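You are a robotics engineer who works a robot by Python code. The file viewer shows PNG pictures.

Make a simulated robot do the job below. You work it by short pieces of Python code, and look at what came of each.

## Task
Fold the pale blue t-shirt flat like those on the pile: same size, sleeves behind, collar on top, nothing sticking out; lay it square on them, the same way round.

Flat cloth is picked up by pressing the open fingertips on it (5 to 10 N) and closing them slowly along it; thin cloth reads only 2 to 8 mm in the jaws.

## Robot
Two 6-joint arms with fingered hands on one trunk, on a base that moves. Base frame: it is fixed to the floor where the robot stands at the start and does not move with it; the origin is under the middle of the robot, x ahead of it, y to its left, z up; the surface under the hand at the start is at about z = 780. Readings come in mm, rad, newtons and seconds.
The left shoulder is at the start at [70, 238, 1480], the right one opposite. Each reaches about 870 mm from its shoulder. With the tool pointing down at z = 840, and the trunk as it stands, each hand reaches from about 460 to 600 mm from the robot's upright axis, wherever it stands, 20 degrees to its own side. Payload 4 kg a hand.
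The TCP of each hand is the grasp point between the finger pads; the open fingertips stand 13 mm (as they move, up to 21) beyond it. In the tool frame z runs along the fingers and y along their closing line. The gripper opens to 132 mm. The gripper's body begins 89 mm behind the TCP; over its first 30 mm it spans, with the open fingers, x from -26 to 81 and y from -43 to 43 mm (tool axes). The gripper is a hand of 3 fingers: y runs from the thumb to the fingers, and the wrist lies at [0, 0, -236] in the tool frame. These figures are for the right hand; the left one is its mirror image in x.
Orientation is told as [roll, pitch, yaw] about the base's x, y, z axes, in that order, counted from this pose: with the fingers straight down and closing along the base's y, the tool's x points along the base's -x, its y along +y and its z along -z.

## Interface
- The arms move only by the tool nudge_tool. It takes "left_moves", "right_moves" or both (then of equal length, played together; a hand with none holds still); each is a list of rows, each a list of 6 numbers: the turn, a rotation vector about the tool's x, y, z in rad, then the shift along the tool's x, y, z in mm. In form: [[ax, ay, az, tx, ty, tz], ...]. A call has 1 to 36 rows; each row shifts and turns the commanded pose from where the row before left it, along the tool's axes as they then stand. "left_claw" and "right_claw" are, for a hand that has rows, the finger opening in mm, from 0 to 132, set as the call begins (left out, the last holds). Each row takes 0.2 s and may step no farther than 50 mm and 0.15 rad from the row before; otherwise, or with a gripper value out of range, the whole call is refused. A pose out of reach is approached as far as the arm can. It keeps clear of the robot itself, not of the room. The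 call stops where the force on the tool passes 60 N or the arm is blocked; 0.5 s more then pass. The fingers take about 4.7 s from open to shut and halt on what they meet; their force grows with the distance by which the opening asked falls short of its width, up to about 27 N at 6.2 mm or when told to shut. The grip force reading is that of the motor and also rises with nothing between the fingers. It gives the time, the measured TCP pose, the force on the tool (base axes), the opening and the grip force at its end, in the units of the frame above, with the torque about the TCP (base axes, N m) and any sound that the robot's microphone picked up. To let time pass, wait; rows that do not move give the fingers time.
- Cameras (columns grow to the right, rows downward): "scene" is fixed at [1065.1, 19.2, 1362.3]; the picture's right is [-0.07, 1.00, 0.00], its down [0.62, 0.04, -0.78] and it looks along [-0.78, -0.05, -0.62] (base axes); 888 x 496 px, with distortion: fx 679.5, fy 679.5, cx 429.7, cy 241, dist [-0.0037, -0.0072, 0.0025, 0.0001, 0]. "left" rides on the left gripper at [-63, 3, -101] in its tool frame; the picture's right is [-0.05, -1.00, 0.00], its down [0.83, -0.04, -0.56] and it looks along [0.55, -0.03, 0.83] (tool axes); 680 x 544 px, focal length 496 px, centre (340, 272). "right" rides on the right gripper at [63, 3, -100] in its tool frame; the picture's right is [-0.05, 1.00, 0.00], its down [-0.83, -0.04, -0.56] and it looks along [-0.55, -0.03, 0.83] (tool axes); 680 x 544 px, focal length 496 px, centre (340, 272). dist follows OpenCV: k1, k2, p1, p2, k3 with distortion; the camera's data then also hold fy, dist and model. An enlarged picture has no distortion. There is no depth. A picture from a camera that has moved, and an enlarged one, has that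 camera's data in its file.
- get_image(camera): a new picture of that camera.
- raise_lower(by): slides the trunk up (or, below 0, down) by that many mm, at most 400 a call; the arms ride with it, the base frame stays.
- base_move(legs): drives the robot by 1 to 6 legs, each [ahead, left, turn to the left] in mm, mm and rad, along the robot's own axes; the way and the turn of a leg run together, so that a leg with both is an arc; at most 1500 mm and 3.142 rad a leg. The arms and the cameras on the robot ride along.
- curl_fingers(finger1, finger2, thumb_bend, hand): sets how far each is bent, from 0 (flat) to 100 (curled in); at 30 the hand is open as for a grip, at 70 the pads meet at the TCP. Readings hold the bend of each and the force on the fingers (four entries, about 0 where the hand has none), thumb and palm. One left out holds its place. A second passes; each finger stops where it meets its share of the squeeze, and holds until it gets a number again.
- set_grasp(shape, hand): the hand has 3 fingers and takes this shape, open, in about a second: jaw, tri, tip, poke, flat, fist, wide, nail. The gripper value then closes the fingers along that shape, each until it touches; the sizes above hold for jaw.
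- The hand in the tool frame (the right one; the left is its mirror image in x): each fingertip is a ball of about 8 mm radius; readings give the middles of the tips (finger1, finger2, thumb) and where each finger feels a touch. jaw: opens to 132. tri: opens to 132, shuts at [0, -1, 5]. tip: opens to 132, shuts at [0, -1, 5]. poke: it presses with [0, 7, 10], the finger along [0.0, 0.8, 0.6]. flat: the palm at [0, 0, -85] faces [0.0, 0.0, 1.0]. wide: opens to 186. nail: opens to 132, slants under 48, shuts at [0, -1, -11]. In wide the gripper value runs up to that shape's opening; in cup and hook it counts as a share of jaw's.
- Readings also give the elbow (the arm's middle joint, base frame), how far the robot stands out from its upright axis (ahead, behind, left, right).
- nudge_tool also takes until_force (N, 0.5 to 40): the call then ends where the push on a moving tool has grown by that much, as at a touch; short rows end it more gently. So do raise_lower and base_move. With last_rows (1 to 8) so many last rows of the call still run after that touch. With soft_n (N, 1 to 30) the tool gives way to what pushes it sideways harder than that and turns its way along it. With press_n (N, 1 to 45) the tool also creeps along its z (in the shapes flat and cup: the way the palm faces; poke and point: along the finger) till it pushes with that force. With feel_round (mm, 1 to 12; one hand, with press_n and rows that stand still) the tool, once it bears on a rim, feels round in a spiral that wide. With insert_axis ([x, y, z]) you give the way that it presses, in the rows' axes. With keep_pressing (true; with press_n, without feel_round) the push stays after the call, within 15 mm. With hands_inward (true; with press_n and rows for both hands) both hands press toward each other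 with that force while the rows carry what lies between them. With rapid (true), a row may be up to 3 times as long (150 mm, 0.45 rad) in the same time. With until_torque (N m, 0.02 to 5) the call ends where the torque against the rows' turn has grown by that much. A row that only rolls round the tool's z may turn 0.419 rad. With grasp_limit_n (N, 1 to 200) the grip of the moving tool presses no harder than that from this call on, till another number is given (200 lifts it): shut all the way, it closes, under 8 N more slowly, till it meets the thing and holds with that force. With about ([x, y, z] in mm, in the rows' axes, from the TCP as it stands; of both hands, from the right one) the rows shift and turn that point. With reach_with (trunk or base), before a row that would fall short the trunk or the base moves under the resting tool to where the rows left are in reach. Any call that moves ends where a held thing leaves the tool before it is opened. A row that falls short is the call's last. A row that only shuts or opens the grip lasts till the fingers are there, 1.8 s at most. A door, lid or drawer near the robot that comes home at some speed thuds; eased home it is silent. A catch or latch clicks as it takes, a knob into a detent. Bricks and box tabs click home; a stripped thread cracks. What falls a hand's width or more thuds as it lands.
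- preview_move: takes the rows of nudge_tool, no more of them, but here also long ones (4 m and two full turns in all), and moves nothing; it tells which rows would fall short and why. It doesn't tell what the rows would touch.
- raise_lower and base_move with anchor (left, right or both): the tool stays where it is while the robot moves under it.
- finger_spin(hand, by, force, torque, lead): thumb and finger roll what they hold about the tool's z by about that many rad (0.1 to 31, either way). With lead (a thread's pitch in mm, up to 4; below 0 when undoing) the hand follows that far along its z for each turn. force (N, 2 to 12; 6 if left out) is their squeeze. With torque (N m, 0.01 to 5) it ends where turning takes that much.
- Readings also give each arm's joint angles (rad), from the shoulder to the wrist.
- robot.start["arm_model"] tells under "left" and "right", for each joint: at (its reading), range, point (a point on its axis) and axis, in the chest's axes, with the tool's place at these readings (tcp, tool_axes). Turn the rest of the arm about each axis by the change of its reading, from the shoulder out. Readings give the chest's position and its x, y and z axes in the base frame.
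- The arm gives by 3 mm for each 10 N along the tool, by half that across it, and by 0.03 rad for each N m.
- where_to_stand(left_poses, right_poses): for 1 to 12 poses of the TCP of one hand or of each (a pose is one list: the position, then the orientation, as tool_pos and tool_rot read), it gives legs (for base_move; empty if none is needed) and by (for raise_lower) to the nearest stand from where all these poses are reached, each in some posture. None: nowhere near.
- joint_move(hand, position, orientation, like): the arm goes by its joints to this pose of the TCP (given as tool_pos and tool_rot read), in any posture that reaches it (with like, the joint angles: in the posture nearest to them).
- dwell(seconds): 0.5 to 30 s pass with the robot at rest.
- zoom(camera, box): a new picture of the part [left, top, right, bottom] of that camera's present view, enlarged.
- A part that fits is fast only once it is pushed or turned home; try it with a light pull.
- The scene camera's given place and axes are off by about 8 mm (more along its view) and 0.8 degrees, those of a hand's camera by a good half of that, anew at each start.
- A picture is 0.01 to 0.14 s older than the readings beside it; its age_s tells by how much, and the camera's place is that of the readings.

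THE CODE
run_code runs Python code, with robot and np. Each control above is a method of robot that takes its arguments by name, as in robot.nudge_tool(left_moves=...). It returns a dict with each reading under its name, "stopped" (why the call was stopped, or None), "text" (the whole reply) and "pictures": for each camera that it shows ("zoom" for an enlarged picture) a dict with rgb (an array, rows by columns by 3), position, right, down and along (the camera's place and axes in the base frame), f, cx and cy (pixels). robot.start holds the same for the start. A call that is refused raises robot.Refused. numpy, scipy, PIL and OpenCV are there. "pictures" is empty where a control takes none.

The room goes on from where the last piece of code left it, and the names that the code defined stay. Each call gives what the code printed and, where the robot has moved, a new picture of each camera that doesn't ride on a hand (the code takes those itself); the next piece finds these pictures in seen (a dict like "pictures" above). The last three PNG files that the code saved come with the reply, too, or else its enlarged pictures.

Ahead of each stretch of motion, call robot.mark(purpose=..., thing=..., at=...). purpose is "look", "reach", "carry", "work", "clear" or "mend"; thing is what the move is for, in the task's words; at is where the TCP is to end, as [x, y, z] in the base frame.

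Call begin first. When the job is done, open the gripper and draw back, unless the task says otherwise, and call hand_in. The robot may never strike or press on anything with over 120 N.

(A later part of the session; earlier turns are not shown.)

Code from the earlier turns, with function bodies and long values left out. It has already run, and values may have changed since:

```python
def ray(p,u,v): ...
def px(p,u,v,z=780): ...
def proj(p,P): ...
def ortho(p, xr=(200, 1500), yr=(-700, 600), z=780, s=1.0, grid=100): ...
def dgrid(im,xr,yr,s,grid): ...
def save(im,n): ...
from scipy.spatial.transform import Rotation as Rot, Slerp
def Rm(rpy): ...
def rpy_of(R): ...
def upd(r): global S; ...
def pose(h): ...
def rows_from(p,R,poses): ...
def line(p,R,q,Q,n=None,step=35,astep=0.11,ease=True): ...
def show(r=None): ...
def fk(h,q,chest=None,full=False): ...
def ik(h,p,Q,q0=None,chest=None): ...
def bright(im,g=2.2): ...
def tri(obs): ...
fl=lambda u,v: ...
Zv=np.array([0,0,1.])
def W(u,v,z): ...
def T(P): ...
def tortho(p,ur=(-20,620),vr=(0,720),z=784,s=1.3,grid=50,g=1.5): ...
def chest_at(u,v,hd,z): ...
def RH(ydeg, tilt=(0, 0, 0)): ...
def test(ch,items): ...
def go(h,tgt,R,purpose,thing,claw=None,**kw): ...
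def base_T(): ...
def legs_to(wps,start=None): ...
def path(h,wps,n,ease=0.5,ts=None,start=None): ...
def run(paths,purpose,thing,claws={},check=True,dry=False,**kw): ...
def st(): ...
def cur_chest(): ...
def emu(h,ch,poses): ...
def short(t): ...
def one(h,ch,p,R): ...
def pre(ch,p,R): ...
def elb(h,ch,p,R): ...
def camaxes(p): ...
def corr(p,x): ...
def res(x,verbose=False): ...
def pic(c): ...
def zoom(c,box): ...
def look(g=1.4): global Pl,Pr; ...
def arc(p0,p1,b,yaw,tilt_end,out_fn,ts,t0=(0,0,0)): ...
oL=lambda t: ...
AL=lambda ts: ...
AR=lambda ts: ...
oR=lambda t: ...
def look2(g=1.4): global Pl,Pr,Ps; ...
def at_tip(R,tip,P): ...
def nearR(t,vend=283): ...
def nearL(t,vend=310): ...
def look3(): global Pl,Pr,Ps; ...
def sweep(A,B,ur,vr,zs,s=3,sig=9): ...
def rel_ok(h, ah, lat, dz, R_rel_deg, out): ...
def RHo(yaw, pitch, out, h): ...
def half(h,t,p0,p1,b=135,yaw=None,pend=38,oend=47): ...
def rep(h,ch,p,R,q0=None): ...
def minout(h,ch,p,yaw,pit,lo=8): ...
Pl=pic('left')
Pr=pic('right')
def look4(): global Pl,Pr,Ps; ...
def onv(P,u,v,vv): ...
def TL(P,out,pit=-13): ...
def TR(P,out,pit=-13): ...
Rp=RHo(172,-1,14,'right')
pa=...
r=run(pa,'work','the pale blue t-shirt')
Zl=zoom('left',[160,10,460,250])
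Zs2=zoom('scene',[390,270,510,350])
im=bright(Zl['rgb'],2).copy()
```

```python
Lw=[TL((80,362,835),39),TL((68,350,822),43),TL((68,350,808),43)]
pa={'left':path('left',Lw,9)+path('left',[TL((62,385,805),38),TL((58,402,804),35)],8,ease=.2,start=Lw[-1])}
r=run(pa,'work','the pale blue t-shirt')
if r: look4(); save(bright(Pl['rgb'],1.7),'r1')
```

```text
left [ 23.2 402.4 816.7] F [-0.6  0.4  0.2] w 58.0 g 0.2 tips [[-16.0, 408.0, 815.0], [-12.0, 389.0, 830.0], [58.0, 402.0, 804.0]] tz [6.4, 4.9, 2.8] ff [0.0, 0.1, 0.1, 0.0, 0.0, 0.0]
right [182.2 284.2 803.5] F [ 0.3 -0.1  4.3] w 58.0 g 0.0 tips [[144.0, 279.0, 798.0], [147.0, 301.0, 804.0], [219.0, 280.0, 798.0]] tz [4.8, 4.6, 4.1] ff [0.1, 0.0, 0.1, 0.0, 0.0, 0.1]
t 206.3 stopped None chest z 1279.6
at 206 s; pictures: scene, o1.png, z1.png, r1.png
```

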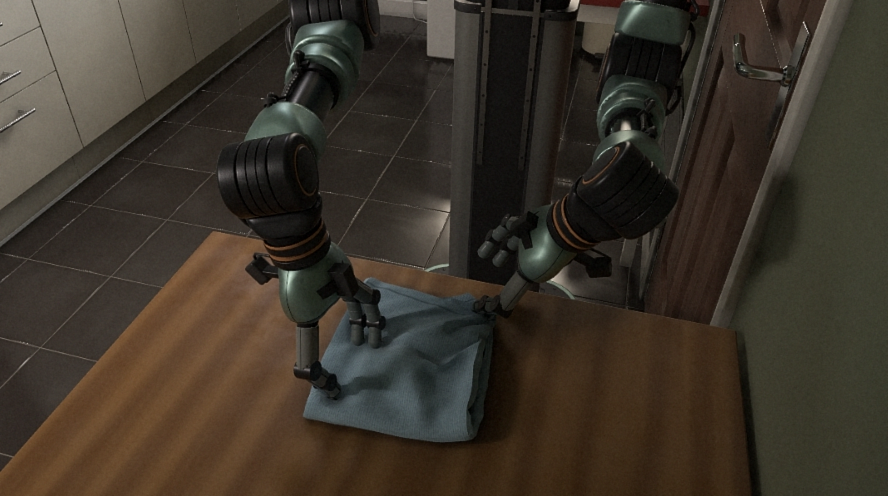

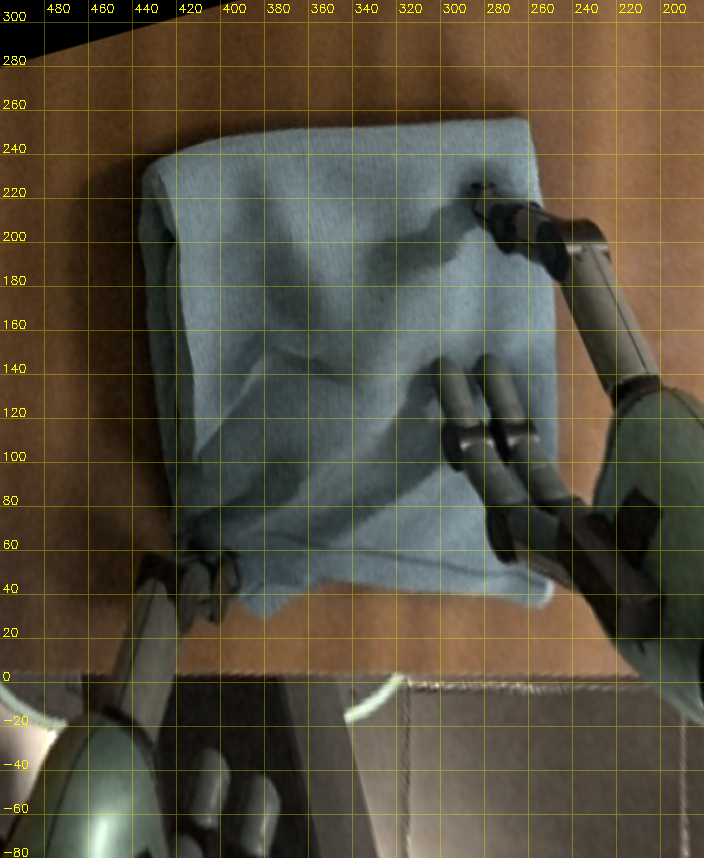

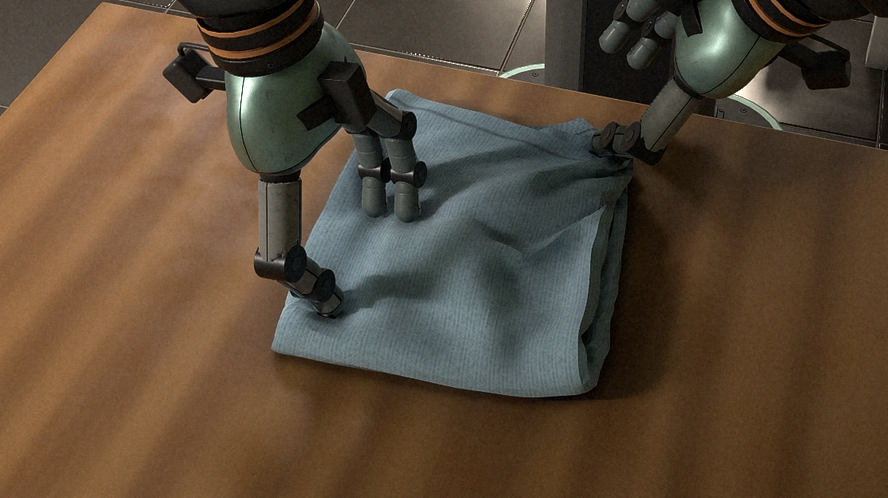

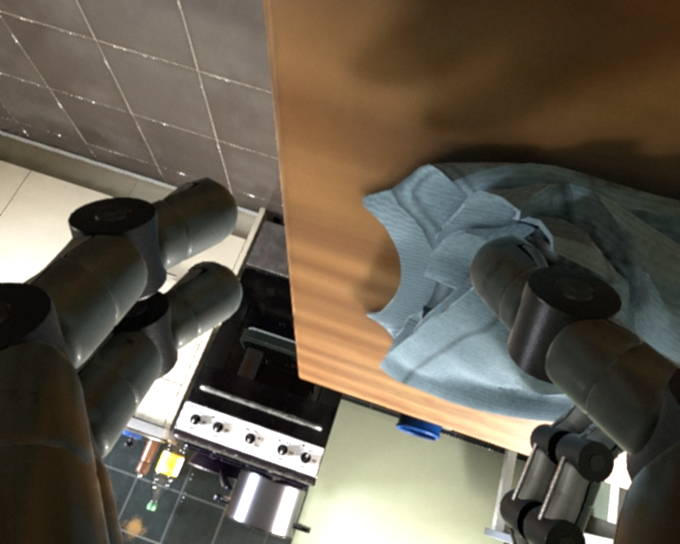

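```python
Rp=RHo(188,-2,21,'left')
pa={'left':path('left',[TL((60,403,828),35),(W(105,398,845),RHo(189,-6,28,'left')),(W(138,394,828),RHo(188,-2,23,'left')),(W(140,394,806),Rp)],12,ts=[0,.2,.52,.78,1])}
r=run(pa,'work','the pale blue t-shirt')
if r:
    upd(robot.nudge_tool(left_moves=[[0]*6]*6,press_n=4,keep_pressing=True)); look4(); save(bright(Pl['rgb'],1.7),'r1')
```

```text
left [139.7 393.3 804.2] F [-0.4  1.2  3.5] w 58.0 g 0.1 tips [[100.0, 398.0, 799.0], [104.0, 376.0, 807.0], [178.0, 396.0, 797.0]] tz [4.9, 4.9, 4.0] ff [0.0, 0.1, 0.0, 0.1, 0.1, 0.0]
right [182.4 284.5 803.7] F [ 0.8 -0.8  4.4] w 57.2 g 0.1 tips [[145.0, 279.0, 797.0], [147.0, 301.0, 804.0], [220.0, 280.0, 797.0]] tz [5.8, 4.6, 5.2] ff [0.1, 0.0, 0.1, 0.0, 0.0, 0.1]
t 210.9 stopped None chest z 1279.6
at 211 s; pictures: scene, o1.png, z1.png, r1.png
```

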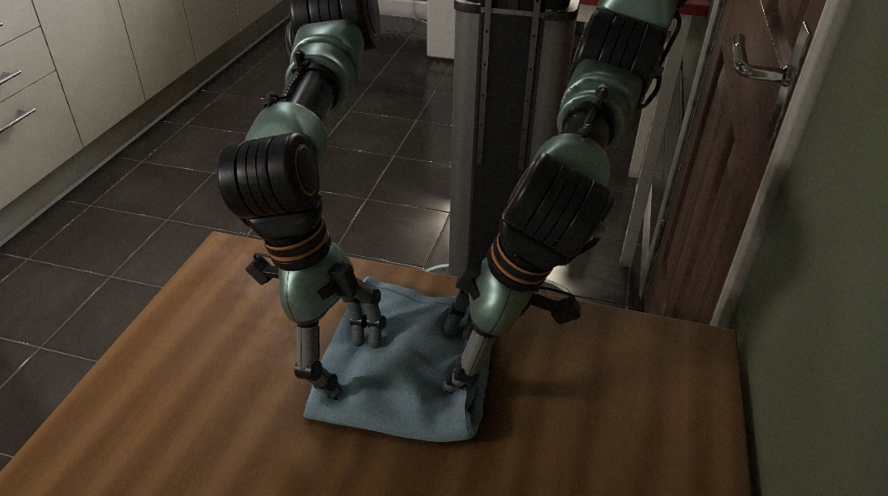

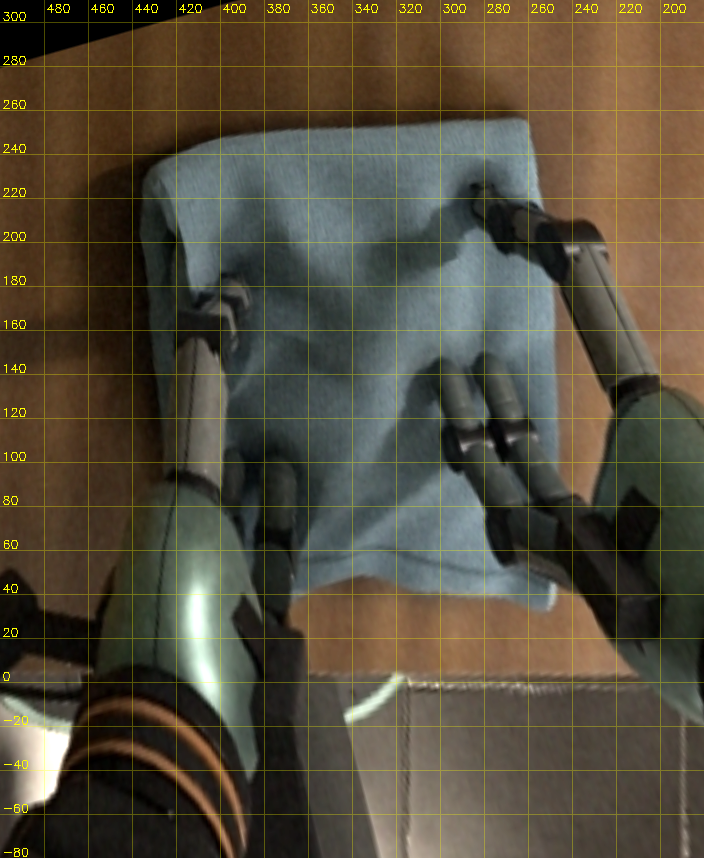

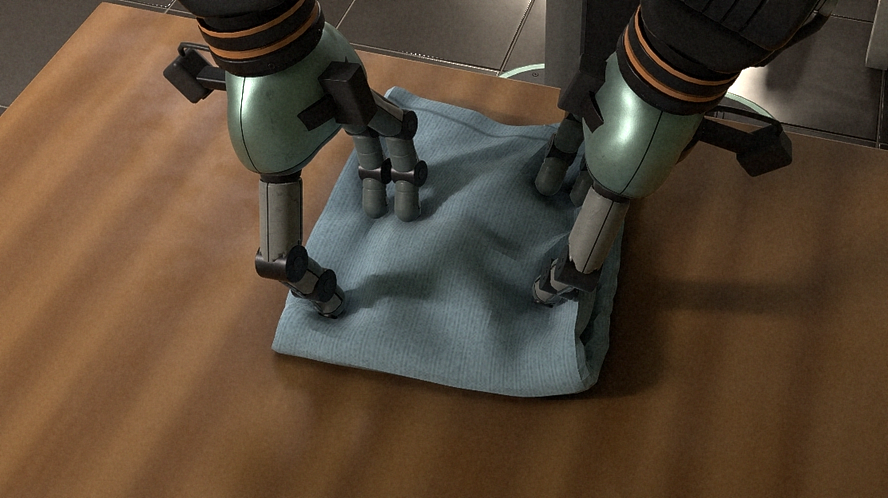

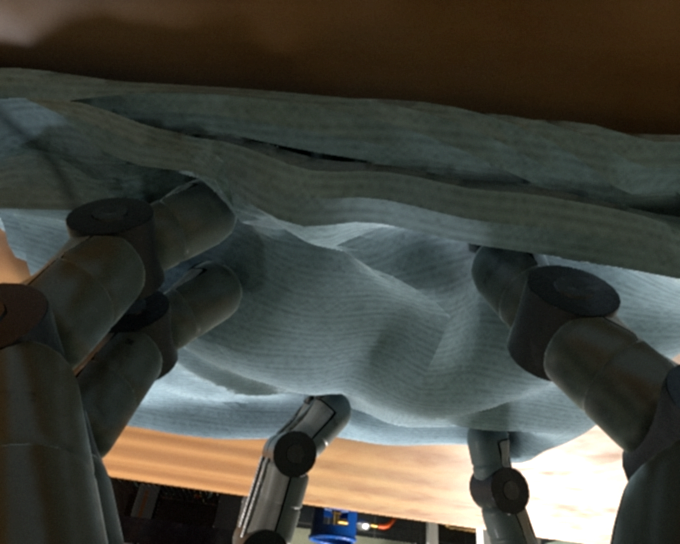

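```python
robot.mark(purpose='work',thing='the pale blue t-shirt',at=[float(x) for x in W(82,282,804)])
upd(robot.base_move(legs=[[-30,0,0]])); look4(); save(bright(Pl['rgb'],1.7),'r1')
```

```text
left [110.  392.  804.4] F [0.5 0.7 2.8] w 58.0 g 0.0 tips [[71.0, 397.0, 799.0], [74.0, 375.0, 807.0], [148.0, 395.0, 798.0]] tz [4.9, 4.9, 4.0] ff [0.0, 0.0, 0.0, 0.1, 0.1, 0.0]
right [152.5 283.8 803.6] F [1.6 0.8 3.7] w 58.0 g 0.0 tips [[113.0, 279.0, 798.0], [117.0, 301.0, 804.0], [190.0, 281.0, 797.0]] tz [4.4, 4.6, 4.7] ff [0.1, 0.0, 0.0, 0.0, 0.0, 0.1]
t 212.8 stopped None chest z 1279.6
at 213 s; pictures: scene, o1.png, z1.png, r1.png
```

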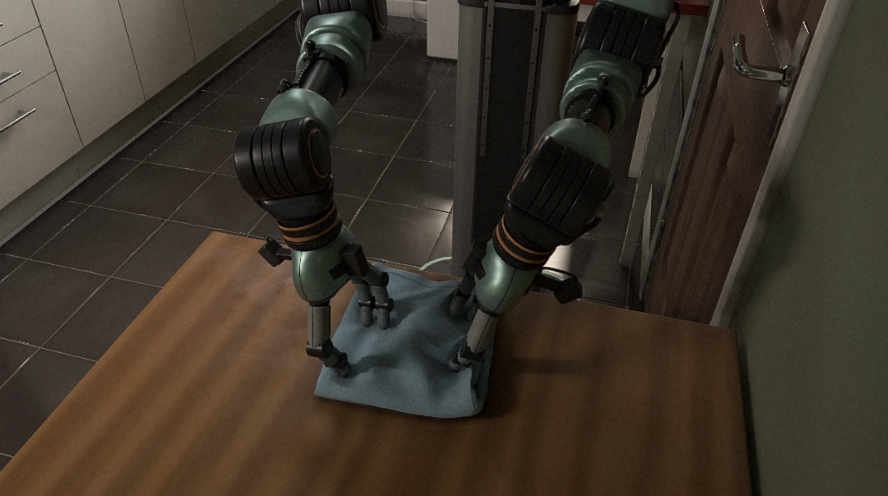

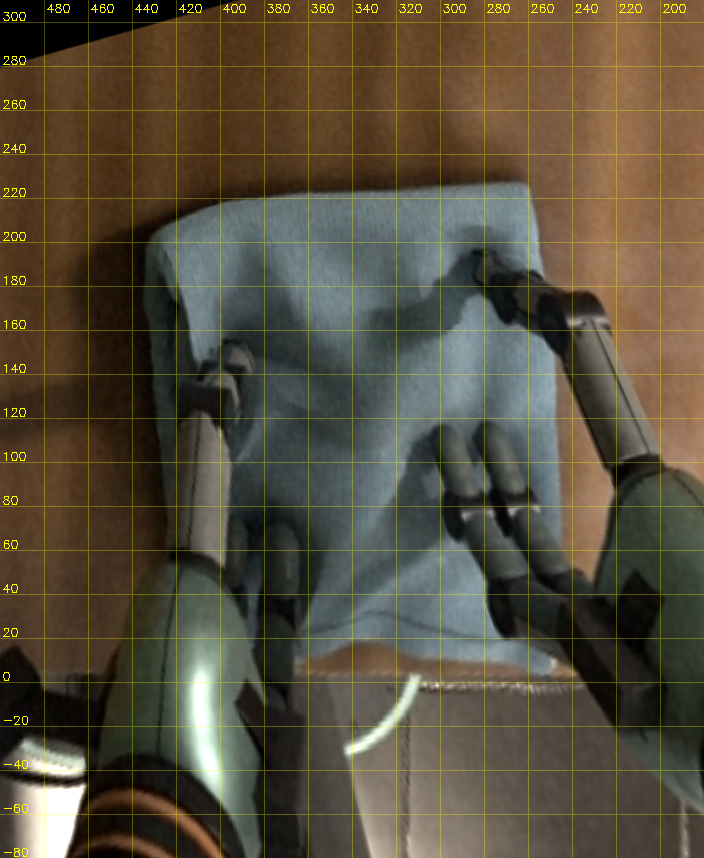

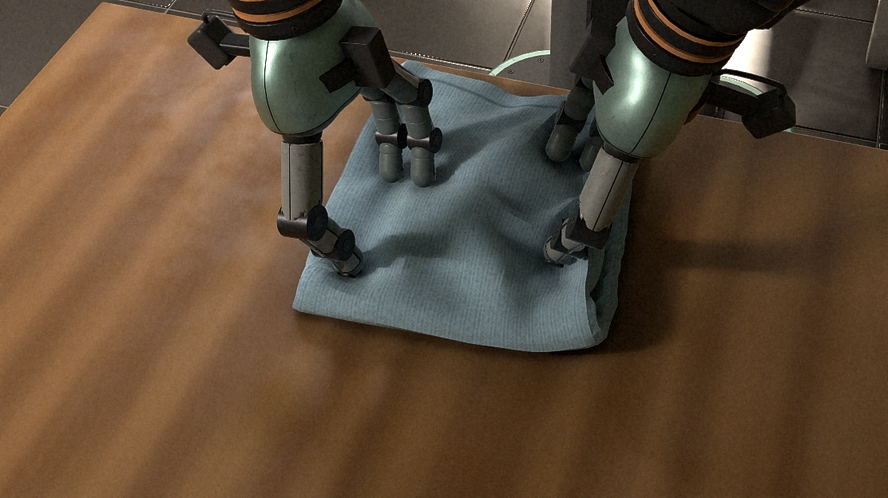

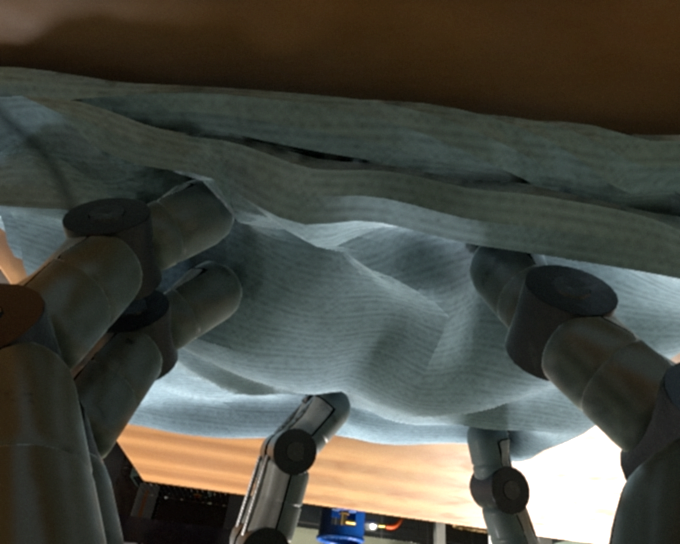

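```python
upd(robot.base_move(legs=[[-76,0,0]])); look4(); print(base_T())
```

```text
left [ 35.1 390.3 805.1] F [0.4 0.7 1.9] w 57.6 g 0.1 tips [[-3.0, 395.0, 798.0], [-1.0, 373.0, 808.0], [73.0, 393.0, 798.0]] tz [6.3, 4.9, 4.0] ff [0.1, 0.0, 0.1, 0.0, 0.0, 0.1]
right [ 77.8 282.  804.3] F [1.4 0.  2.6] w 58.0 g 0.1 tips [[40.0, 277.0, 798.0], [43.0, 299.0, 804.0], [115.0, 279.0, 798.0]] tz [5.7, 4.6, 4.7] ff [0.1, 0.1, 0.1, 0.1, 0.0, 0.0]
t 216.6 stopped None chest z 1279.6
(np.float64(-535.9875216490008), np.float64(321.69780328215154), np.float64(1.194584383488878))
at 217 s; pictures: scene, o1.png, z1.png, r1.png
```

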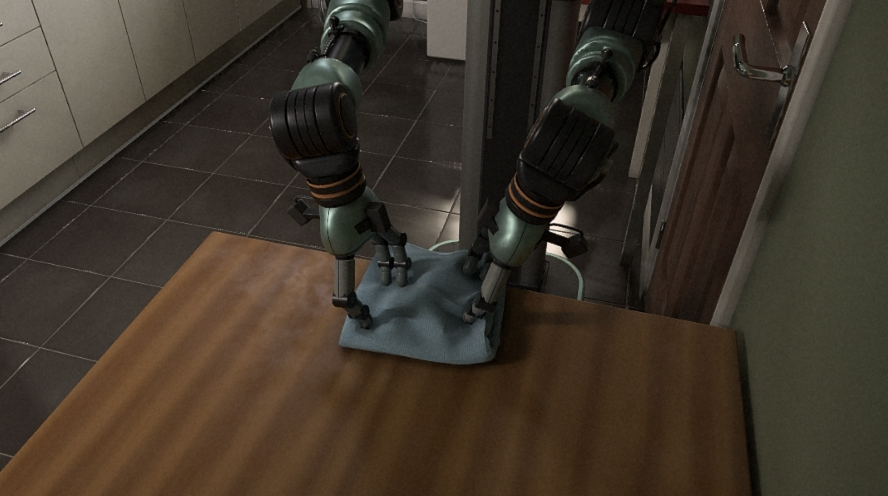

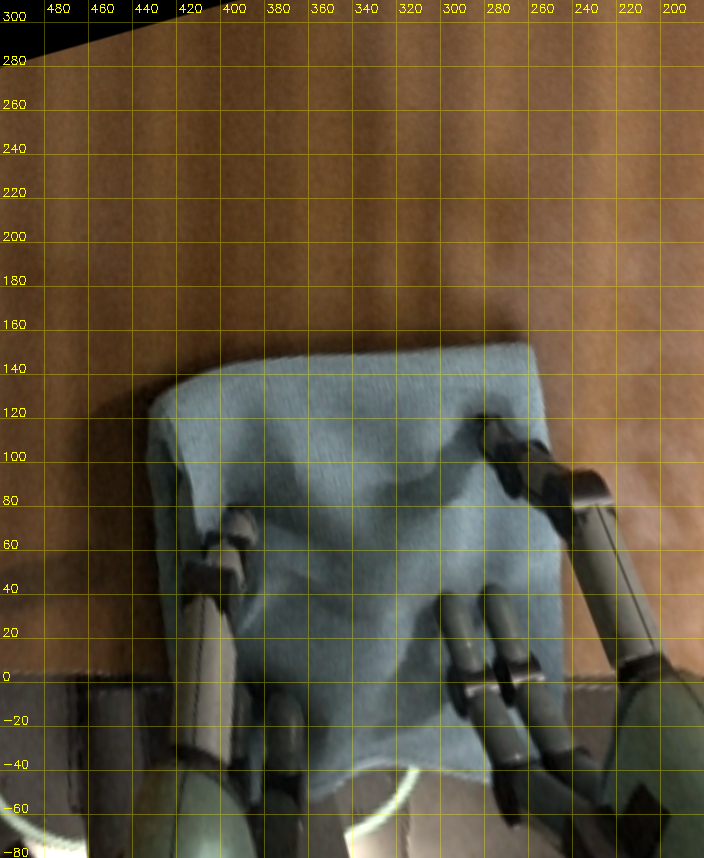

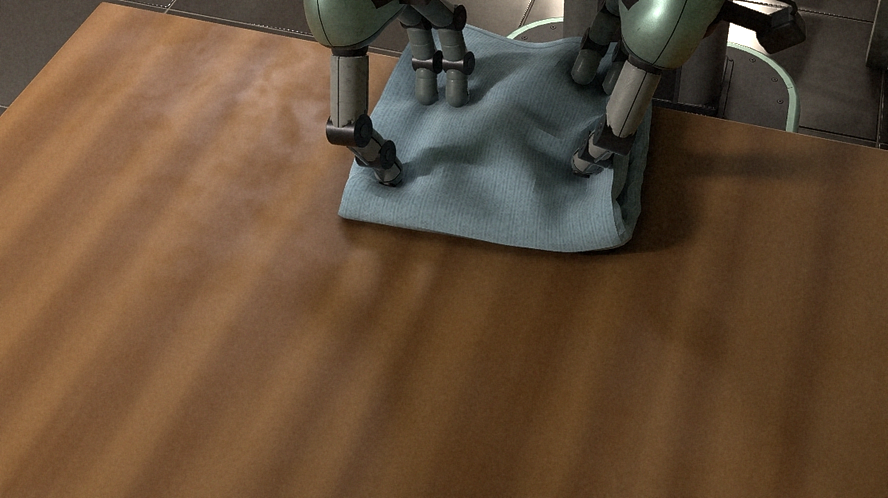

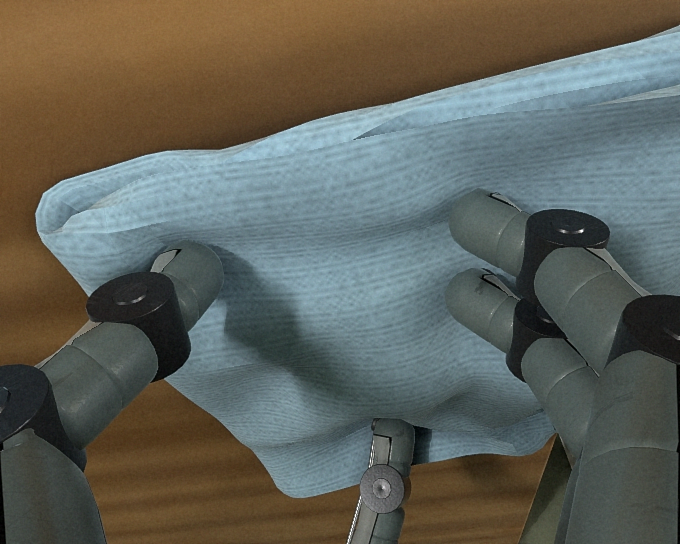

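```python
def Rz(d): return Rot.from_euler('z',np.radians(d)).as_matrix()
def Rpk(az,b): return Rz(az)@RHo(180,b,0,'right')
def Rpl(az,b): return Rz(az)@RHo(0,b,0,'right')
def chain(ch,items,q0,h='right'):
    q=q0; o=[]
    for p,R in items:
        q,e,mg=ik(h,p,R,q,ch); pts=fk(h,q,ch,True)[2]; el=ch[1].T@(pts[3]-ch[0])
        o.append(f'   e{e:.0f} m{mg:.2f} el({el[0]:.0f},{abs(el[1]):.0f}) T{T(pts[3]).round()} q{np.delete(q,2).round(2)}')
    return '\n'.join(o)
PK=[(W(-100,333,800),Rpk(4,82)),(W(-30,335,785),Rpk(4,82)),(W(-15,336,870),Rpk(4,55)),(W(40,340,960),Rpk(4,35)),(W(80,340,1040),Rpk(4,30))]
for stand in [(-480,40,75,1380),(-520,120,65,1380),(-540,200,55,1380),(-540,200,55,1330)]:
    print(stand); print(chain(chest_at(*stand),PK,[.3,0,0,1.2,1.2,-1.4,-1.6]))
PL=[(W(975,480,1060),Rpl(95.5,25)),(W(975,470,1025),Rpl(95.5,25)),(W(985,390,950),Rpl(95.5,45)),(W(993,320,858),Rpl(95.5,72)),(W(999,250,875),Rpl(95.5,72))]
for stand in [(405,-60,90,1380),(405,-50,80,1380),(410,-110,70,1380)]:
    print(stand); print(chain(chest_at(*stand),PL,[.8,.7,0,1.0,0.5,-1.4,0]))
```

```text
(-480, 40, 75, 1380)
   e0 m0.11 el(109,147) T[-312.  113. 1075.] q[ 0.04 -0.29  0.7  -1.9  -1.46 -0.79]
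   e0 m0.24 el(134,185) T[-268.  127. 1070.] q[ 0.12 -0.16  0.6  -1.81 -1.38 -0.75]
   e0 m0.26 el(27,191) T[-290.   22. 1064.] q[-0.22 -0.15  1.7  -1.1  -1.23 -1.7 ]
   e0 m0.26 el(71,332) T[-142.   28. 1073.] q[-0.09  0.3   2.02 -0.29 -1.75 -1.93]
   e0 m0.05 el(107,435) T[ -34.   37. 1129.] q[ 0.04  0.66  2.09  0.18 -1.96 -1.79]
(-520, 120, 65, 1380)
   e0 m0.12 el(52,149) T[-364.  110. 1071.] q[-0.14 -0.28  0.91 -2.05 -1.28 -0.81]
   e0 m0.25 el(86,189) T[-313.  124. 1063.] q[-0.03 -0.15  0.8  -1.95 -1.22 -0.78]
   e0 m0.27 el(-0,196) T[-343.   43. 1068.] q[-0.31 -0.13  1.77 -1.06 -1.08 -1.8 ]
   e0 m0.35 el(61,336) T[-191.   39. 1074.] q[-0.12  0.31  2.05 -0.24 -1.66 -2.05]
   e0 m0.12 el(108,430) T[ -85.   42. 1126.] q[ 0.04  0.64  2.1   0.19 -1.88 -1.94]
(-540, 200, 55, 1380)
   e0 m0.14 el(10,154) T[-408.  126. 1075.] q[-0.28 -0.26  1.04 -2.19 -1.12 -0.77]
   e0 m0.26 el(51,192) T[-353.  138. 1062.] q[-0.14 -0.14  0.91 -2.09 -1.08 -0.74]
   e0 m0.28 el(-24,198) T[-391.   73. 1074.] q[-0.38 -0.12  1.83 -1.   -0.93 -1.92]
   e0 m0.43 el(53,329) T[-240.   60. 1072.] q[-0.14  0.29  2.08 -0.21 -1.58 -2.2 ]
   e0 m0.17 el(112,413) T[-137.   60. 1115.] q[ 0.06  0.58  2.11  0.17 -1.83 -2.12]
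(-540, 200, 55, 1330)
   e0 m0.08 el(-29,137) T[-444.  104. 1040.] q[-0.42 -0.32  1.35 -2.19 -1.01 -0.92]
   e0 m0.23 el(7,183) T[-386.  106. 1019.] q[-0.29 -0.17  1.25 -2.02 -0.99 -0.95]
   e0 m0.25 el(-30,189) T[-402.   73. 1027.] q[-0.4  -0.15  2.   -0.94 -1.   -2.08]
   e0 m0.27 el(71,346) T[-215.   66. 1028.] q[-0.08  0.35  2.19 -0.16 -1.74 -2.21]
   e0 m0.04 el(135,430) T[-110.   69. 1082.] q[ 0.15  0.65  2.17  0.26 -1.97 -2.1 ]
(405, -60, 90, 1380)
   e0 m0.71 el(126,521) T[ 923.   71. 1241.] q[ 0.21  1.09  1.45  1.16 -1.29 -0.21]
   e0 m0.80 el(115,520) T[ 922.   60. 1234.] q[ 0.12  1.08  1.44  1.16 -1.21 -0.23]
   e8 m0.00 el(63,556) T[ 958.    8. 1334.] q[-0.77  1.46  1.52  2.86 -0.13 -1.47]
   e28 m0.00 el(59,455) T[ 857.    4. 1143.] q[-0.16  0.75  0.54  2.86 -1.08 -2.27]
   e39 m0.00 el(97,450) T[ 852.   42. 1141.] q[ 0.    0.72  0.03  2.86 -1.51 -2.4 ]
(405, -50, 80, 1380)
   e0 m0.47 el(223,437) T[ 872.   99. 1183.] q[ 0.55  0.67  1.35  0.78 -1.54 -0.39]
   e0 m0.55 el(207,438) T[ 870.   83. 1172.] q[ 0.47  0.68  1.34  0.79 -1.46 -0.4 ]
   e0 m0.97 el(64,503) T[ 909.  -69. 1198.] q[-0.18  0.97  1.51  1.36 -0.64 -0.54]
   e0 m0.12 el(43,445) T[ 849.  -80. 1136.] q[-0.22  0.7   0.96  2.74 -0.74 -2.19]
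   e19 m0.00 el(15,468) T[ 867. -111. 1162.] q[-0.37  0.8   0.96  2.86 -0.88 -2.22]
(410, -110, 70, 1380)
   e0 m0.58 el(344,315) T[ 823.  111. 1237.] q[ 0.99  0.25  0.77  0.39 -1.43 -0.61]
   e0 m0.63 el(333,318) T[ 821.  100. 1219.] q[ 0.93  0.25  0.79  0.41 -1.37 -0.63]
   e0 m0.87 el(200,382) T[ 836.  -47. 1126.] q[ 0.38  0.47  1.21  0.93 -1.   -0.74]
   e0 m0.69 el(162,384) T[ 825.  -83. 1110.] q[ 0.23  0.47  0.72  2.17 -0.8  -2.  ]
   e0 m0.54 el(87,420) T[ 833. -166. 1116.] q[-0.04  0.61  1.01  2.33 -0.75 -1.95]
at 217 s; pictures: none, as the robot has not moved
```

```python
def base_clear(u,v,hd):
    a=np.radians(hd); f=np.array([np.cos(a),np.sin(a)]); l=np.array([-np.sin(a),np.cos(a)]); m=1e9
    for P in [(647,-22),(647,-60),(685,-22),(685,-60)]:
        d=np.array(P)-[u,v]; x,y=abs(d@f)-235,abs(d@l)-218
        m=min(m,np.hypot(max(x,0),max(y,0)) if max(x,y)>0 else max(x,y))
    col=min(-(np.array([u,v])+x*f+y*l)[1] for x in(-50,-200) for y in(-95,95))
    return m,col
PL=[(W(975,490,1065),Rpl(95.5,25)),(W(975,480,1025),Rpl(95.5,25)),(W(985,400,950),Rpl(95.5,42)),(W(993,320,855),Rpl(95.5,64)),(W(999,255,870),Rpl(95.5,64))]
out=[]
for hd in (60,70,80,90):
  for u,v in [(340,-60),(370,-60),(400,-40),(360,-120),(385,-120),(400,-250),(380,-200),(400,-120)]:
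    m,col=base_clear(u,v,hd)
    if m<22 or col<30: continue
    for z in (1300,1360):
        ch=chest_at(u,v,hd,z); q=[.8,.5,0,1.0,0.5,-1.4,-.4]; E=0;M=9;sg=9;qs=[]
        for p,R in PL:
            q,e,mg=ik('right',p,R,q,ch); E=max(E,e);M=min(M,mg);sg=min(sg,abs(q[5])); qs.append(q)
        out.append((hd,u,v,z,round(m),round(col),round(E),round(M,2),round(sg,2),round(float(np.abs(np.diff(qs,axis=0)).max()),2)))
for o in out:
    if o[6]<1: print(o)
```

```text
(70, 340, -60, 1300, 57, 74, 0, np.float64(0.42), np.float64(0.69), 0.94)
(70, 340, -60, 1360, 57, 74, 0, np.float64(0.55), np.float64(0.82), 0.97)
(70, 370, -60, 1300, 29, 74, 0, np.float64(0.36), np.float64(0.58), 0.94)
(70, 370, -60, 1360, 29, 74, 0, np.float64(0.48), np.float64(0.71), 1.0)
(80, 340, -60, 1360, 78, 93, 0, np.float64(0.05), np.float64(0.74), 1.18)
(80, 360, -120, 1300, 48, 153, 0, np.float64(0.02), np.float64(0.51), 1.09)
(80, 360, -120, 1360, 48, 153, 0, np.float64(0.3), np.float64(0.66), 1.09)
(80, 385, -120, 1360, 23, 153, 0, np.float64(0.27), np.float64(0.57), 1.13)
at 217 s; pictures: none, as the robot has not moved
```

```python
robot.mark(purpose='clear',thing='the pale blue t-shirt',at=[float(x) for x in pose('right')[0]+Zv*80])
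upd(robot.raise_lower(by=80)); st()
Ps=pic('scene'); save(bright(zoom('scene',[300,200,560,400])['rgb'],1.5),'z1'); Pl=pic('left'); Pr=pic('right'); save(bright(Pl['rgb'],1.5),'l1'); save(bright(Pr['rgb'],1.3),'r1')
chP=chest_at(-548,110,65,1360)
PK=[(W(-115,330,870),Rpk(4,66)),(W(-85,333,790),Rpk(4,80)),(W(-30,335,780),Rpk(4,80)),(W(-15,336,870),Rpk(4,55)),(W(40,340,960),Rpk(4,35)),(W(80,340,1040),Rpk(4,30))]
print(chain(chP,PK,[.3,0,0,1.2,-1.2,-1.4,-1.6]))
rp=pre(chP,*PK[0]); print(T(rp[0]))
b=base_T()
pa={'left':path('left',[(W(-40,470,915),RHo(188,4,16,'left')),(W(b[0]+340,b[1]+225,905),RHo(185,8,0,'left'))],18),
    'right':path('right',[(W(10,170,905),Rz(-20)@RHo(175,20,15,'right')),rp],18)}
run(pa,'reach','x',dry=True)
```

```text
left [ 35.8 390.3 884.2] F [-0.8  1.2  0.1] w 58.0 g 0.1 tips [[-2.0, 395.0, 877.0], [0.0, 373.0, 887.0], [74.0, 393.0, 877.0]] tz [6.3, 4.9, 4.0] ff [0.1, 0.0, 0.1, 0.0, 0.0, 0.1]
right [ 78.7 281.7 883.6] F [ 0.7  0.7 -0.4] w 58.7 g 0.0 tips [[40.0, 276.0, 878.0], [44.0, 299.0, 884.0], [116.0, 279.0, 877.0]] tz [4.7, 4.6, 4.7] ff [0.0, 0.0, 0.0, 0.0, 0.0, 0.1]
t 218.2 stopped None chest z 1359.4
   e4 m0.00 el(-23,112) T[-457.   48. 1078.] q[-0.41 -0.4   1.71 -1.64 -0.95 -1.51]
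   e0 m0.18 el(52,166) T[-376.   92. 1047.] q[-0.14 -0.22  1.04 -1.94 -1.18 -0.93]
   e0 m0.28 el(78,199) T[-335.  103. 1041.] q[-0.06 -0.12  0.95 -1.85 -1.14 -0.91]
   e0 m0.34 el(17,219) T[-343.   38. 1043.] q[-0.25 -0.06  1.79 -0.96 -1.14 -1.87]
   e0 m0.31 el(85,363) T[-184.   40. 1065.] q[-0.04  0.4   2.02 -0.15 -1.7  -2.04]
   e0 m0.12 el(129,443) T[ -93.   45. 1120.] q[ 0.13  0.69  2.02  0.25 -1.89 -1.97]
[-148.69477079   30.94023809  869.4       ]
left max step 19.9 0.035
right max step 24.1 0.118
left hand would fall short: row 12, 14, 16, 18 (row 12: joint 6 at its end (1 is at the shoulder); short by 9.0 mm and 0.035 rad; no clear posture reaches the last pose from here; it does with the base -71.0 mm ahead and -71.0 to the left; it does with the tool turned by [-0.209, -0.157, -0.017] rad about the base axes; with reach_with the robot looks for a place from which the rows are in reach)
right hand would fall short: row 4, 5, 6, 7, 8, 9, 10, 11, 12, 13, 14, 15, 16, 17, 18 (row 4: the arm would meet the robot's body; short by 11.0 mm and 0.052 rad; no clear posture reaches the last pose from here; it does with the base 0.0 mm ahead and 100.0 to the left; with reach_with the robot looks for a place from which the rows are in reach)
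left fingertips at the last pose, as now bent (base frame): [[216.0, 257.0, 895.0], [213.0, 233.0, 896.0], [288.0, 236.0, 907.0]]
right fingertips at the last pose, as now bent (base frame): [[173.0, -266.0, 834.0], [196.0, -259.0, 834.0], [193.0, -291.0, 903.0]]
at 218 s; pictures: scene, z1.png, l1.png, r1.png
```

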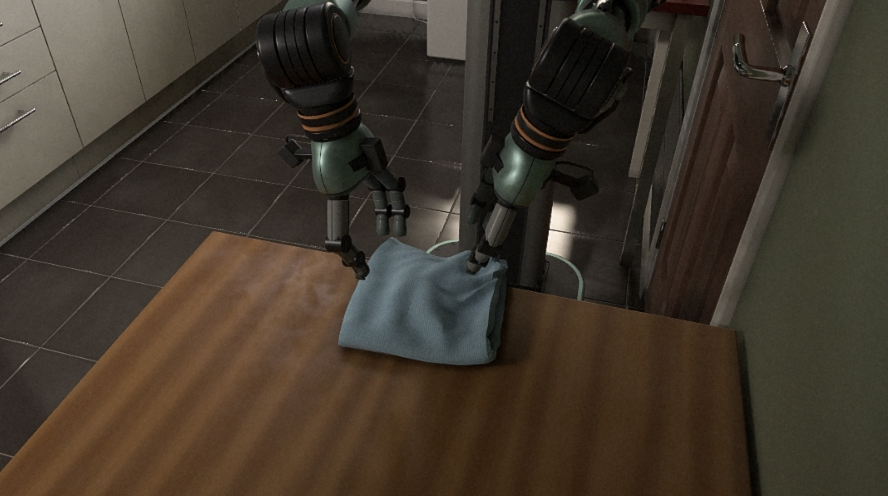

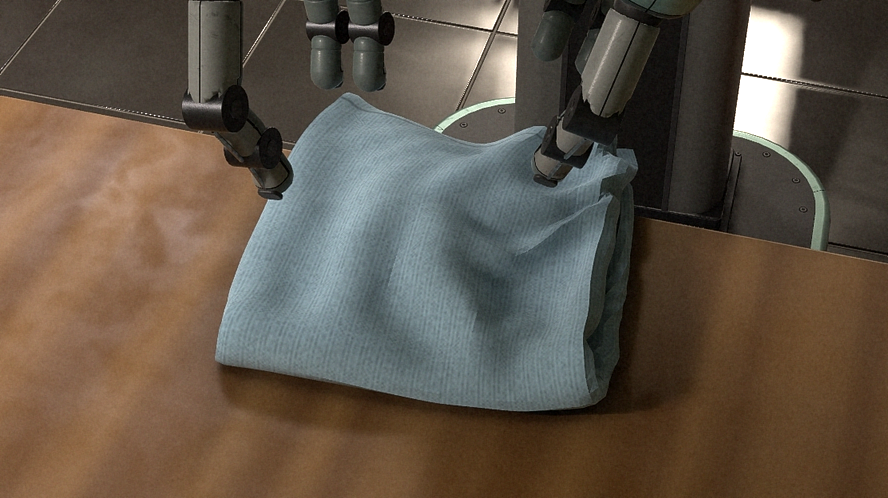

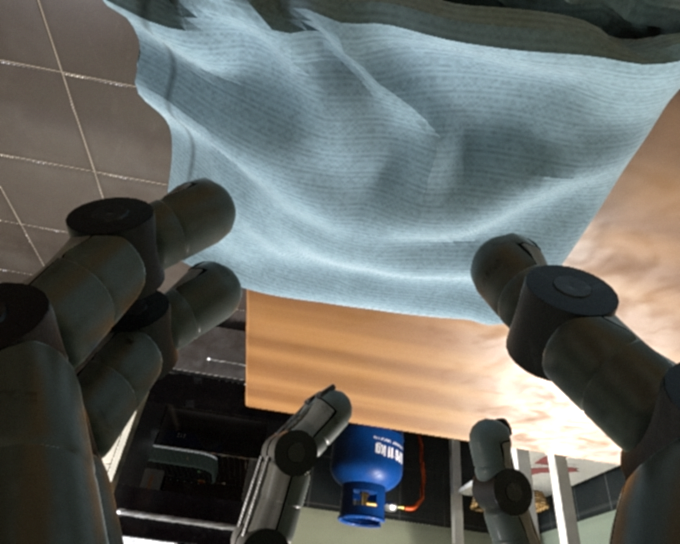

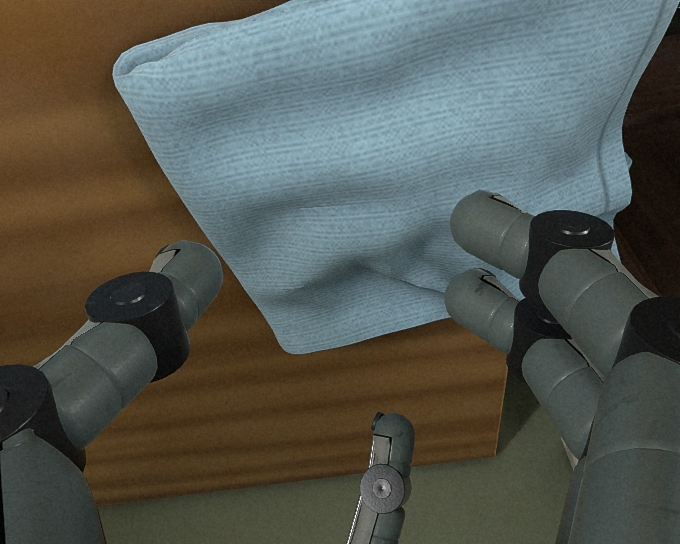

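```python
SP=(-612,105,66); chP=chest_at(*SP,1360)
PK=[(W(-125,328,850),Rpk(6,74)),(W(-90,332,775),Rpk(5,85)),(W(-30,335,770),Rpk(5,85)),(W(-15,336,870),Rpk(4,55)),(W(20,340,960),Rpk(4,35)),(W(40,340,1050),Rpk(4,30))]
print(chain(chP,PK,[.3,0,0,1.2,-1.2,-1.4,-1.6]))
rp=pre(chP,*PK[0]); print(T(rp[0]))
pa={'left':path('left',[(W(-40,480,915),RHo(200,4,14,'left')),(W(b[0]+350,b[1]+225,905),RHo(215,8,0,'left'))],19),
    'right':path('right',[(W(20,150,900),Rz(-15)@RHo(172,15,18,'right')),(W(-60,40,880),Rz(-40)@RHo(176,45,10,'right')),rp],19)}
run(pa,'reach','x',dry=True)
```

```text
e0 m0.19 el(-2,170) T[-458.   40. 1053.] q[-0.32 -0.21  1.52 -1.68 -1.   -1.32]
   e0 m0.30 el(103,206) T[-382.  121. 1042.] q[ 0.02 -0.1   0.74 -1.95 -1.23 -0.75]
   e0 m0.40 el(143,236) T[-339.  145. 1048.] q[ 0.14 -0.    0.57 -1.91 -1.18 -0.67]
   e0 m0.55 el(43,286) T[-334.   34. 1043.] q[-0.17  0.15  1.71 -0.76 -1.18 -1.83]
   e0 m0.37 el(96,406) T[-203.   33. 1088.] q[-0.    0.55  1.91 -0.   -1.64 -1.98]
   e0 m0.16 el(131,466) T[-134.   41. 1143.] q[ 0.15  0.79  1.97  0.34 -1.85 -1.94]
[-128.13783316  -23.38211128  849.4       ]
left max step 18.2 0.041
right max step 28.1 0.127
right hand would fall short: row 13, 14, 15, 16, 17, 18, 19 (row 13: the arm would meet the robot's body; short by 7.0 mm and 0.052 rad; the last pose is in reach with the trunk moved by 100.0 mm; with reach_with the robot looks for a place from which the rows are in reach)
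left fingertips at the last pose, as now bent (base frame): [[222.0, 235.0, 895.0], [231.0, 213.0, 898.0], [295.0, 254.0, 906.0]]
right fingertips at the last pose, as now bent (base frame): [[183.0, -329.0, 813.0], [206.0, -321.0, 813.0], [201.0, -344.0, 886.0]]
at 218 s; pictures: scene
```

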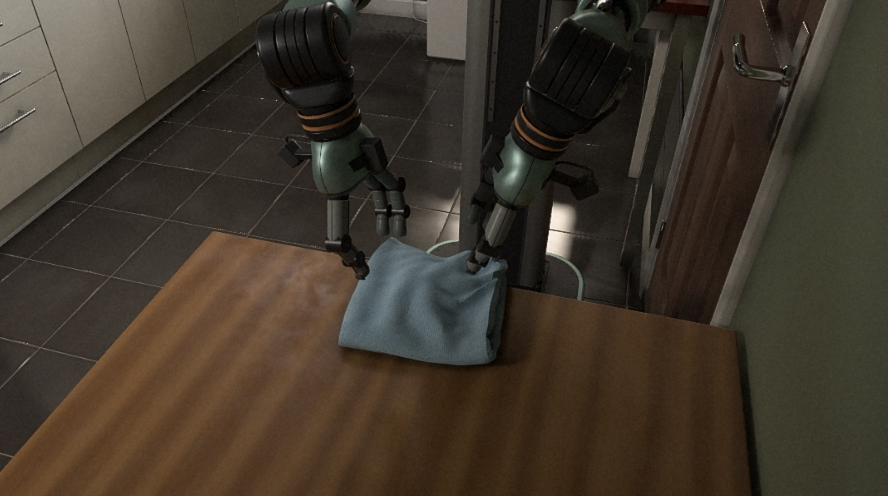

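```python
SP=(-650,140,67); chP=chest_at(*SP,1360)
PK=[(W(-130,322,835),Rpk(8,74)),(W(-90,332,775),Rpk(5,85)),(W(-30,335,770),Rpk(5,85)),(W(-15,336,870),Rpk(4,55)),(W(10,340,960),Rpk(4,35)),(W(20,340,1050),Rpk(4,30))]
print(chain(chP,PK,[.3,0,0,1.2,-1.2,-1.4,-1.6]))
rp=pre(chP,*PK[0]); print(T(rp[0]))
pa={'left':path('left',[(W(-40,480,915),RHo(200,4,14,'left')),(W(b[0]+350,b[1]+225,905),RHo(215,8,0,'left'))],20),
    'right':path('right',[(W(20,130,900),Rz(-15)@RHo(172,15,18,'right')),(W(-60,0,875),Rz(-40)@RHo(176,45,10,'right')),rp],20)}
run(pa,'reach','x',dry=True)
def track(legs,rel,start=None,n=6):
    u,v,h=base_T() if start is None else start; h=np.radians(h); o=[]
    for a,l,t in legs:
        for i in range(60):
            hm=h+t/120; u+=(a*np.cos(hm)-l*np.sin(hm))/60; v+=(a*np.sin(hm)+l*np.cos(hm))/60; h+=t/60
            if (i+1)%(60//n)==0: o.append([round(u),round(v)]+[(round(u+x*np.cos(h)-y*np.sin(h)),round(v+x*np.sin(h)+y*np.cos(h))) for x,y in rel])
    return o
c,C=cur_chest(); rel=(C.T@(rp[0]-c))[:2]+[5,3]
for o in track(legs_to([SP]),[rel,(350,225),(235,218),(-240,218)]): print(o)
```

```text
e0 m0.34 el(-29,218) T[-461.   34. 1054.] q[-0.4  -0.06  1.55 -1.56 -0.97 -1.26]
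   e0 m0.40 el(77,236) T[-403.  124. 1039.] q[-0.06 -0.    0.85 -1.87 -1.17 -0.75]
   e0 m0.49 el(118,266) T[-360.  150. 1044.] q[ 0.06  0.09  0.67 -1.84 -1.12 -0.67]
   e0 m0.75 el(24,346) T[-323.   32. 1060.] q[-0.24  0.34  1.73 -0.61 -1.18 -1.75]
   e0 m0.47 el(65,473) T[-190.   21. 1141.] q[-0.15  0.82  1.93  0.22 -1.54 -1.8 ]
   e0 m0.40 el(86,535) T[-125.   16. 1239.] q[-0.08  1.19  2.01  0.67 -1.61 -1.67]
[-158.10804555  -77.37375444  834.4       ]
left max step 17.3 0.039
right max step 28.5 0.124
every row is in reach
left fingertips at the last pose, as now bent (base frame): [[222.0, 236.0, 895.0], [231.0, 214.0, 898.0], [295.0, 254.0, 906.0]]
right fingertips at the last pose, as now bent (base frame): [[142.0, -376.0, 798.0], [165.0, -368.0, 798.0], [160.0, -390.0, 870.0]]
[-569, 303, (-119, -17), (-274, 596), (-385, 565), (-849, 465)]
[-597, 278, (-94, 49), (-363, 622), (-466, 570), (-903, 384)]
[-620, 248, (-83, 119), (-456, 630), (-547, 560), (-941, 294)]
[-637, 214, (-85, 190), (-549, 621), (-625, 534), (-961, 198)]
[-647, 178, (-101, 259), (-638, 594), (-696, 494), (-962, 100)]
[-650, 140, (-129, 324), (-720, 550), (-759, 441), (-944, 4)]
at 218 s; pictures: scene
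```

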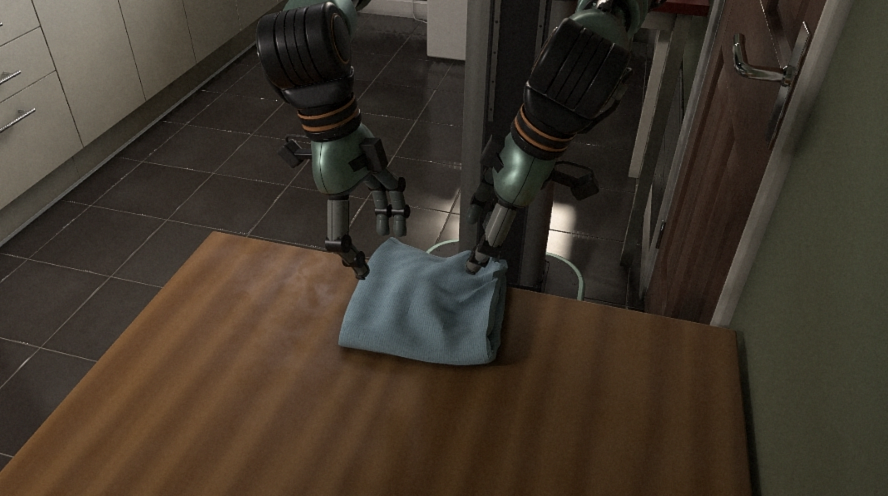

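```python
PK0=(W(-130,322,845),Rpk(8,74)); rp=pre(chP,*PK0)
pa={'left':path('left',[(W(-40,470,915),RHo(200,4,14,'left')),(W(b[0]+340,b[1]+220,905),RHo(215,8,0,'left'))],20),
    'right':path('right',[(W(20,130,900),Rz(-15)@RHo(172,15,18,'right')),(W(-60,0,880),Rz(-40)@RHo(176,45,10,'right')),rp],20)}
L=legs_to([(-630,165,12),SP]); tr=track(L,[rel,(340,220),(235,218),(-240,218)],n=4)
for o in tr: print(o)
if max(o[3][1] for o in tr)<575:
    r=run(pa,'reach','the pale blue t-shirt',claws={'left':58,'right':76})
    if r:
        robot.mark(purpose='reach',thing='the pale blue t-shirt',at=[float(x) for x in PK0[0]])
        upd(robot.base_move(legs=L)); st(); print(base_T()); Pr=pic('right'); save(bright(Pr['rgb'],1.5),'r1')
```

```text
[-562, 284, (-163, -97), (-238, 527), (-343, 518), (-816, 485)]
[-587, 246, (-170, -116), (-274, 503), (-378, 489), (-850, 435)]
[-609, 206, (-176, -136), (-309, 478), (-413, 459), (-881, 382)]
[-630, 165, (-181, -156), (-343, 451), (-445, 427), (-910, 328)]
[-637, 161, (-125, -44), (-426, 507), (-520, 459), (-948, 253)]
[-643, 155, (-96, 77), (-521, 541), (-600, 473), (-967, 171)]
[-647, 148, (-98, 203), (-620, 552), (-681, 467), (-966, 86)]
[-650, 140, (-129, 324), (-720, 539), (-759, 441), (-944, 4)]
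left hand would fall short: row 20 (row 20: the arm would meet the robot's body; short by 4.0 mm and 0.0 rad; the last pose is in reach with the trunk moved by 50.0 mm; with reach_with the robot looks for a place from which the rows are in reach)
left fingertips at the last pose, as now bent (base frame): [[212.0, 233.0, 895.0], [221.0, 211.0, 897.0], [284.0, 251.0, 906.0]]
right fingertips at the last pose, as now bent (base frame): [[142.0, -376.0, 808.0], [165.0, -368.0, 808.0], [160.0, -390.0, 881.0]]
at 218 s; pictures: scene
```

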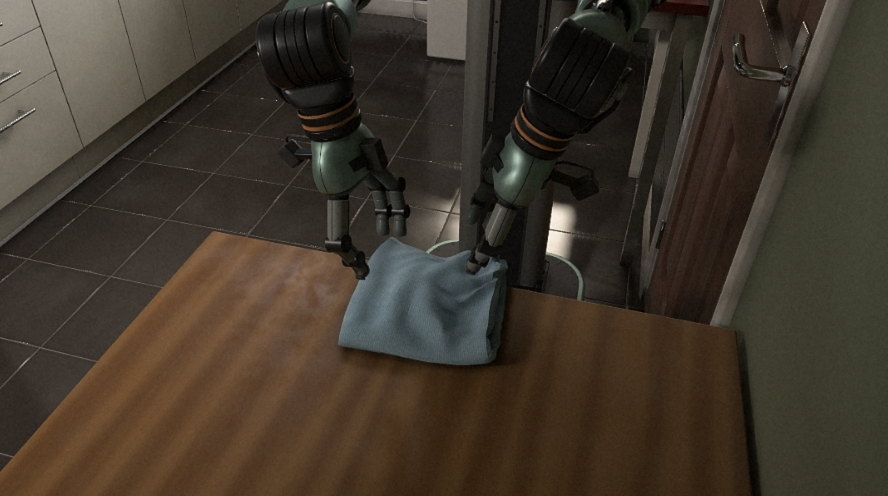

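```python
pa['left']=path('left',[(W(-40,475,915),RHo(200,4,14,'left')),(W(b[0]+345,b[1]+232,905),RHo(215,8,0,'left'))],20)
r=run(pa,'reach','the pale blue t-shirt',claws={'left':58,'right':76})
if r:
    robot.mark(purpose='reach',thing='the pale blue t-shirt',at=[float(x) for x in PK0[0]])
    upd(robot.base_move(legs=L)); st(); print(base_T()); Pr=pic('right'); Ps=pic('scene'); save(bright(Pr['rgb'],1.5),'r1')
```

```text
left [-719.   551.5  906.1] F [-0.5 -0.2  0. ] w 58.0 g 0.0 tips [[-723.0, 514.0, 895.0], [-700.0, 518.0, 898.0], [-726.0, 590.0, 907.0]] tz [6.3, 4.9, 4.0] ff [0.0, 0.1, 0.0, 0.1, 0.0, 0.0]
right [-130.1  324.7  845.3] F [-0.2  0.9 -0.8] w 75.2 g 0.0 tips [[-136.0, 312.0, 799.0], [-139.0, 335.0, 800.0], [-114.0, 327.0, 889.0]] tz [5.3, 5.2, 3.4] ff [0.0, 0.0, 0.0, 0.0, 0.0, 0.1]
t 227.5 stopped None chest z 1359.4
(np.float64(-648.5949922213157), np.float64(146.4430813163647), np.float64(67.15587738162141))
at 228 s; pictures: scene, r1.png
```

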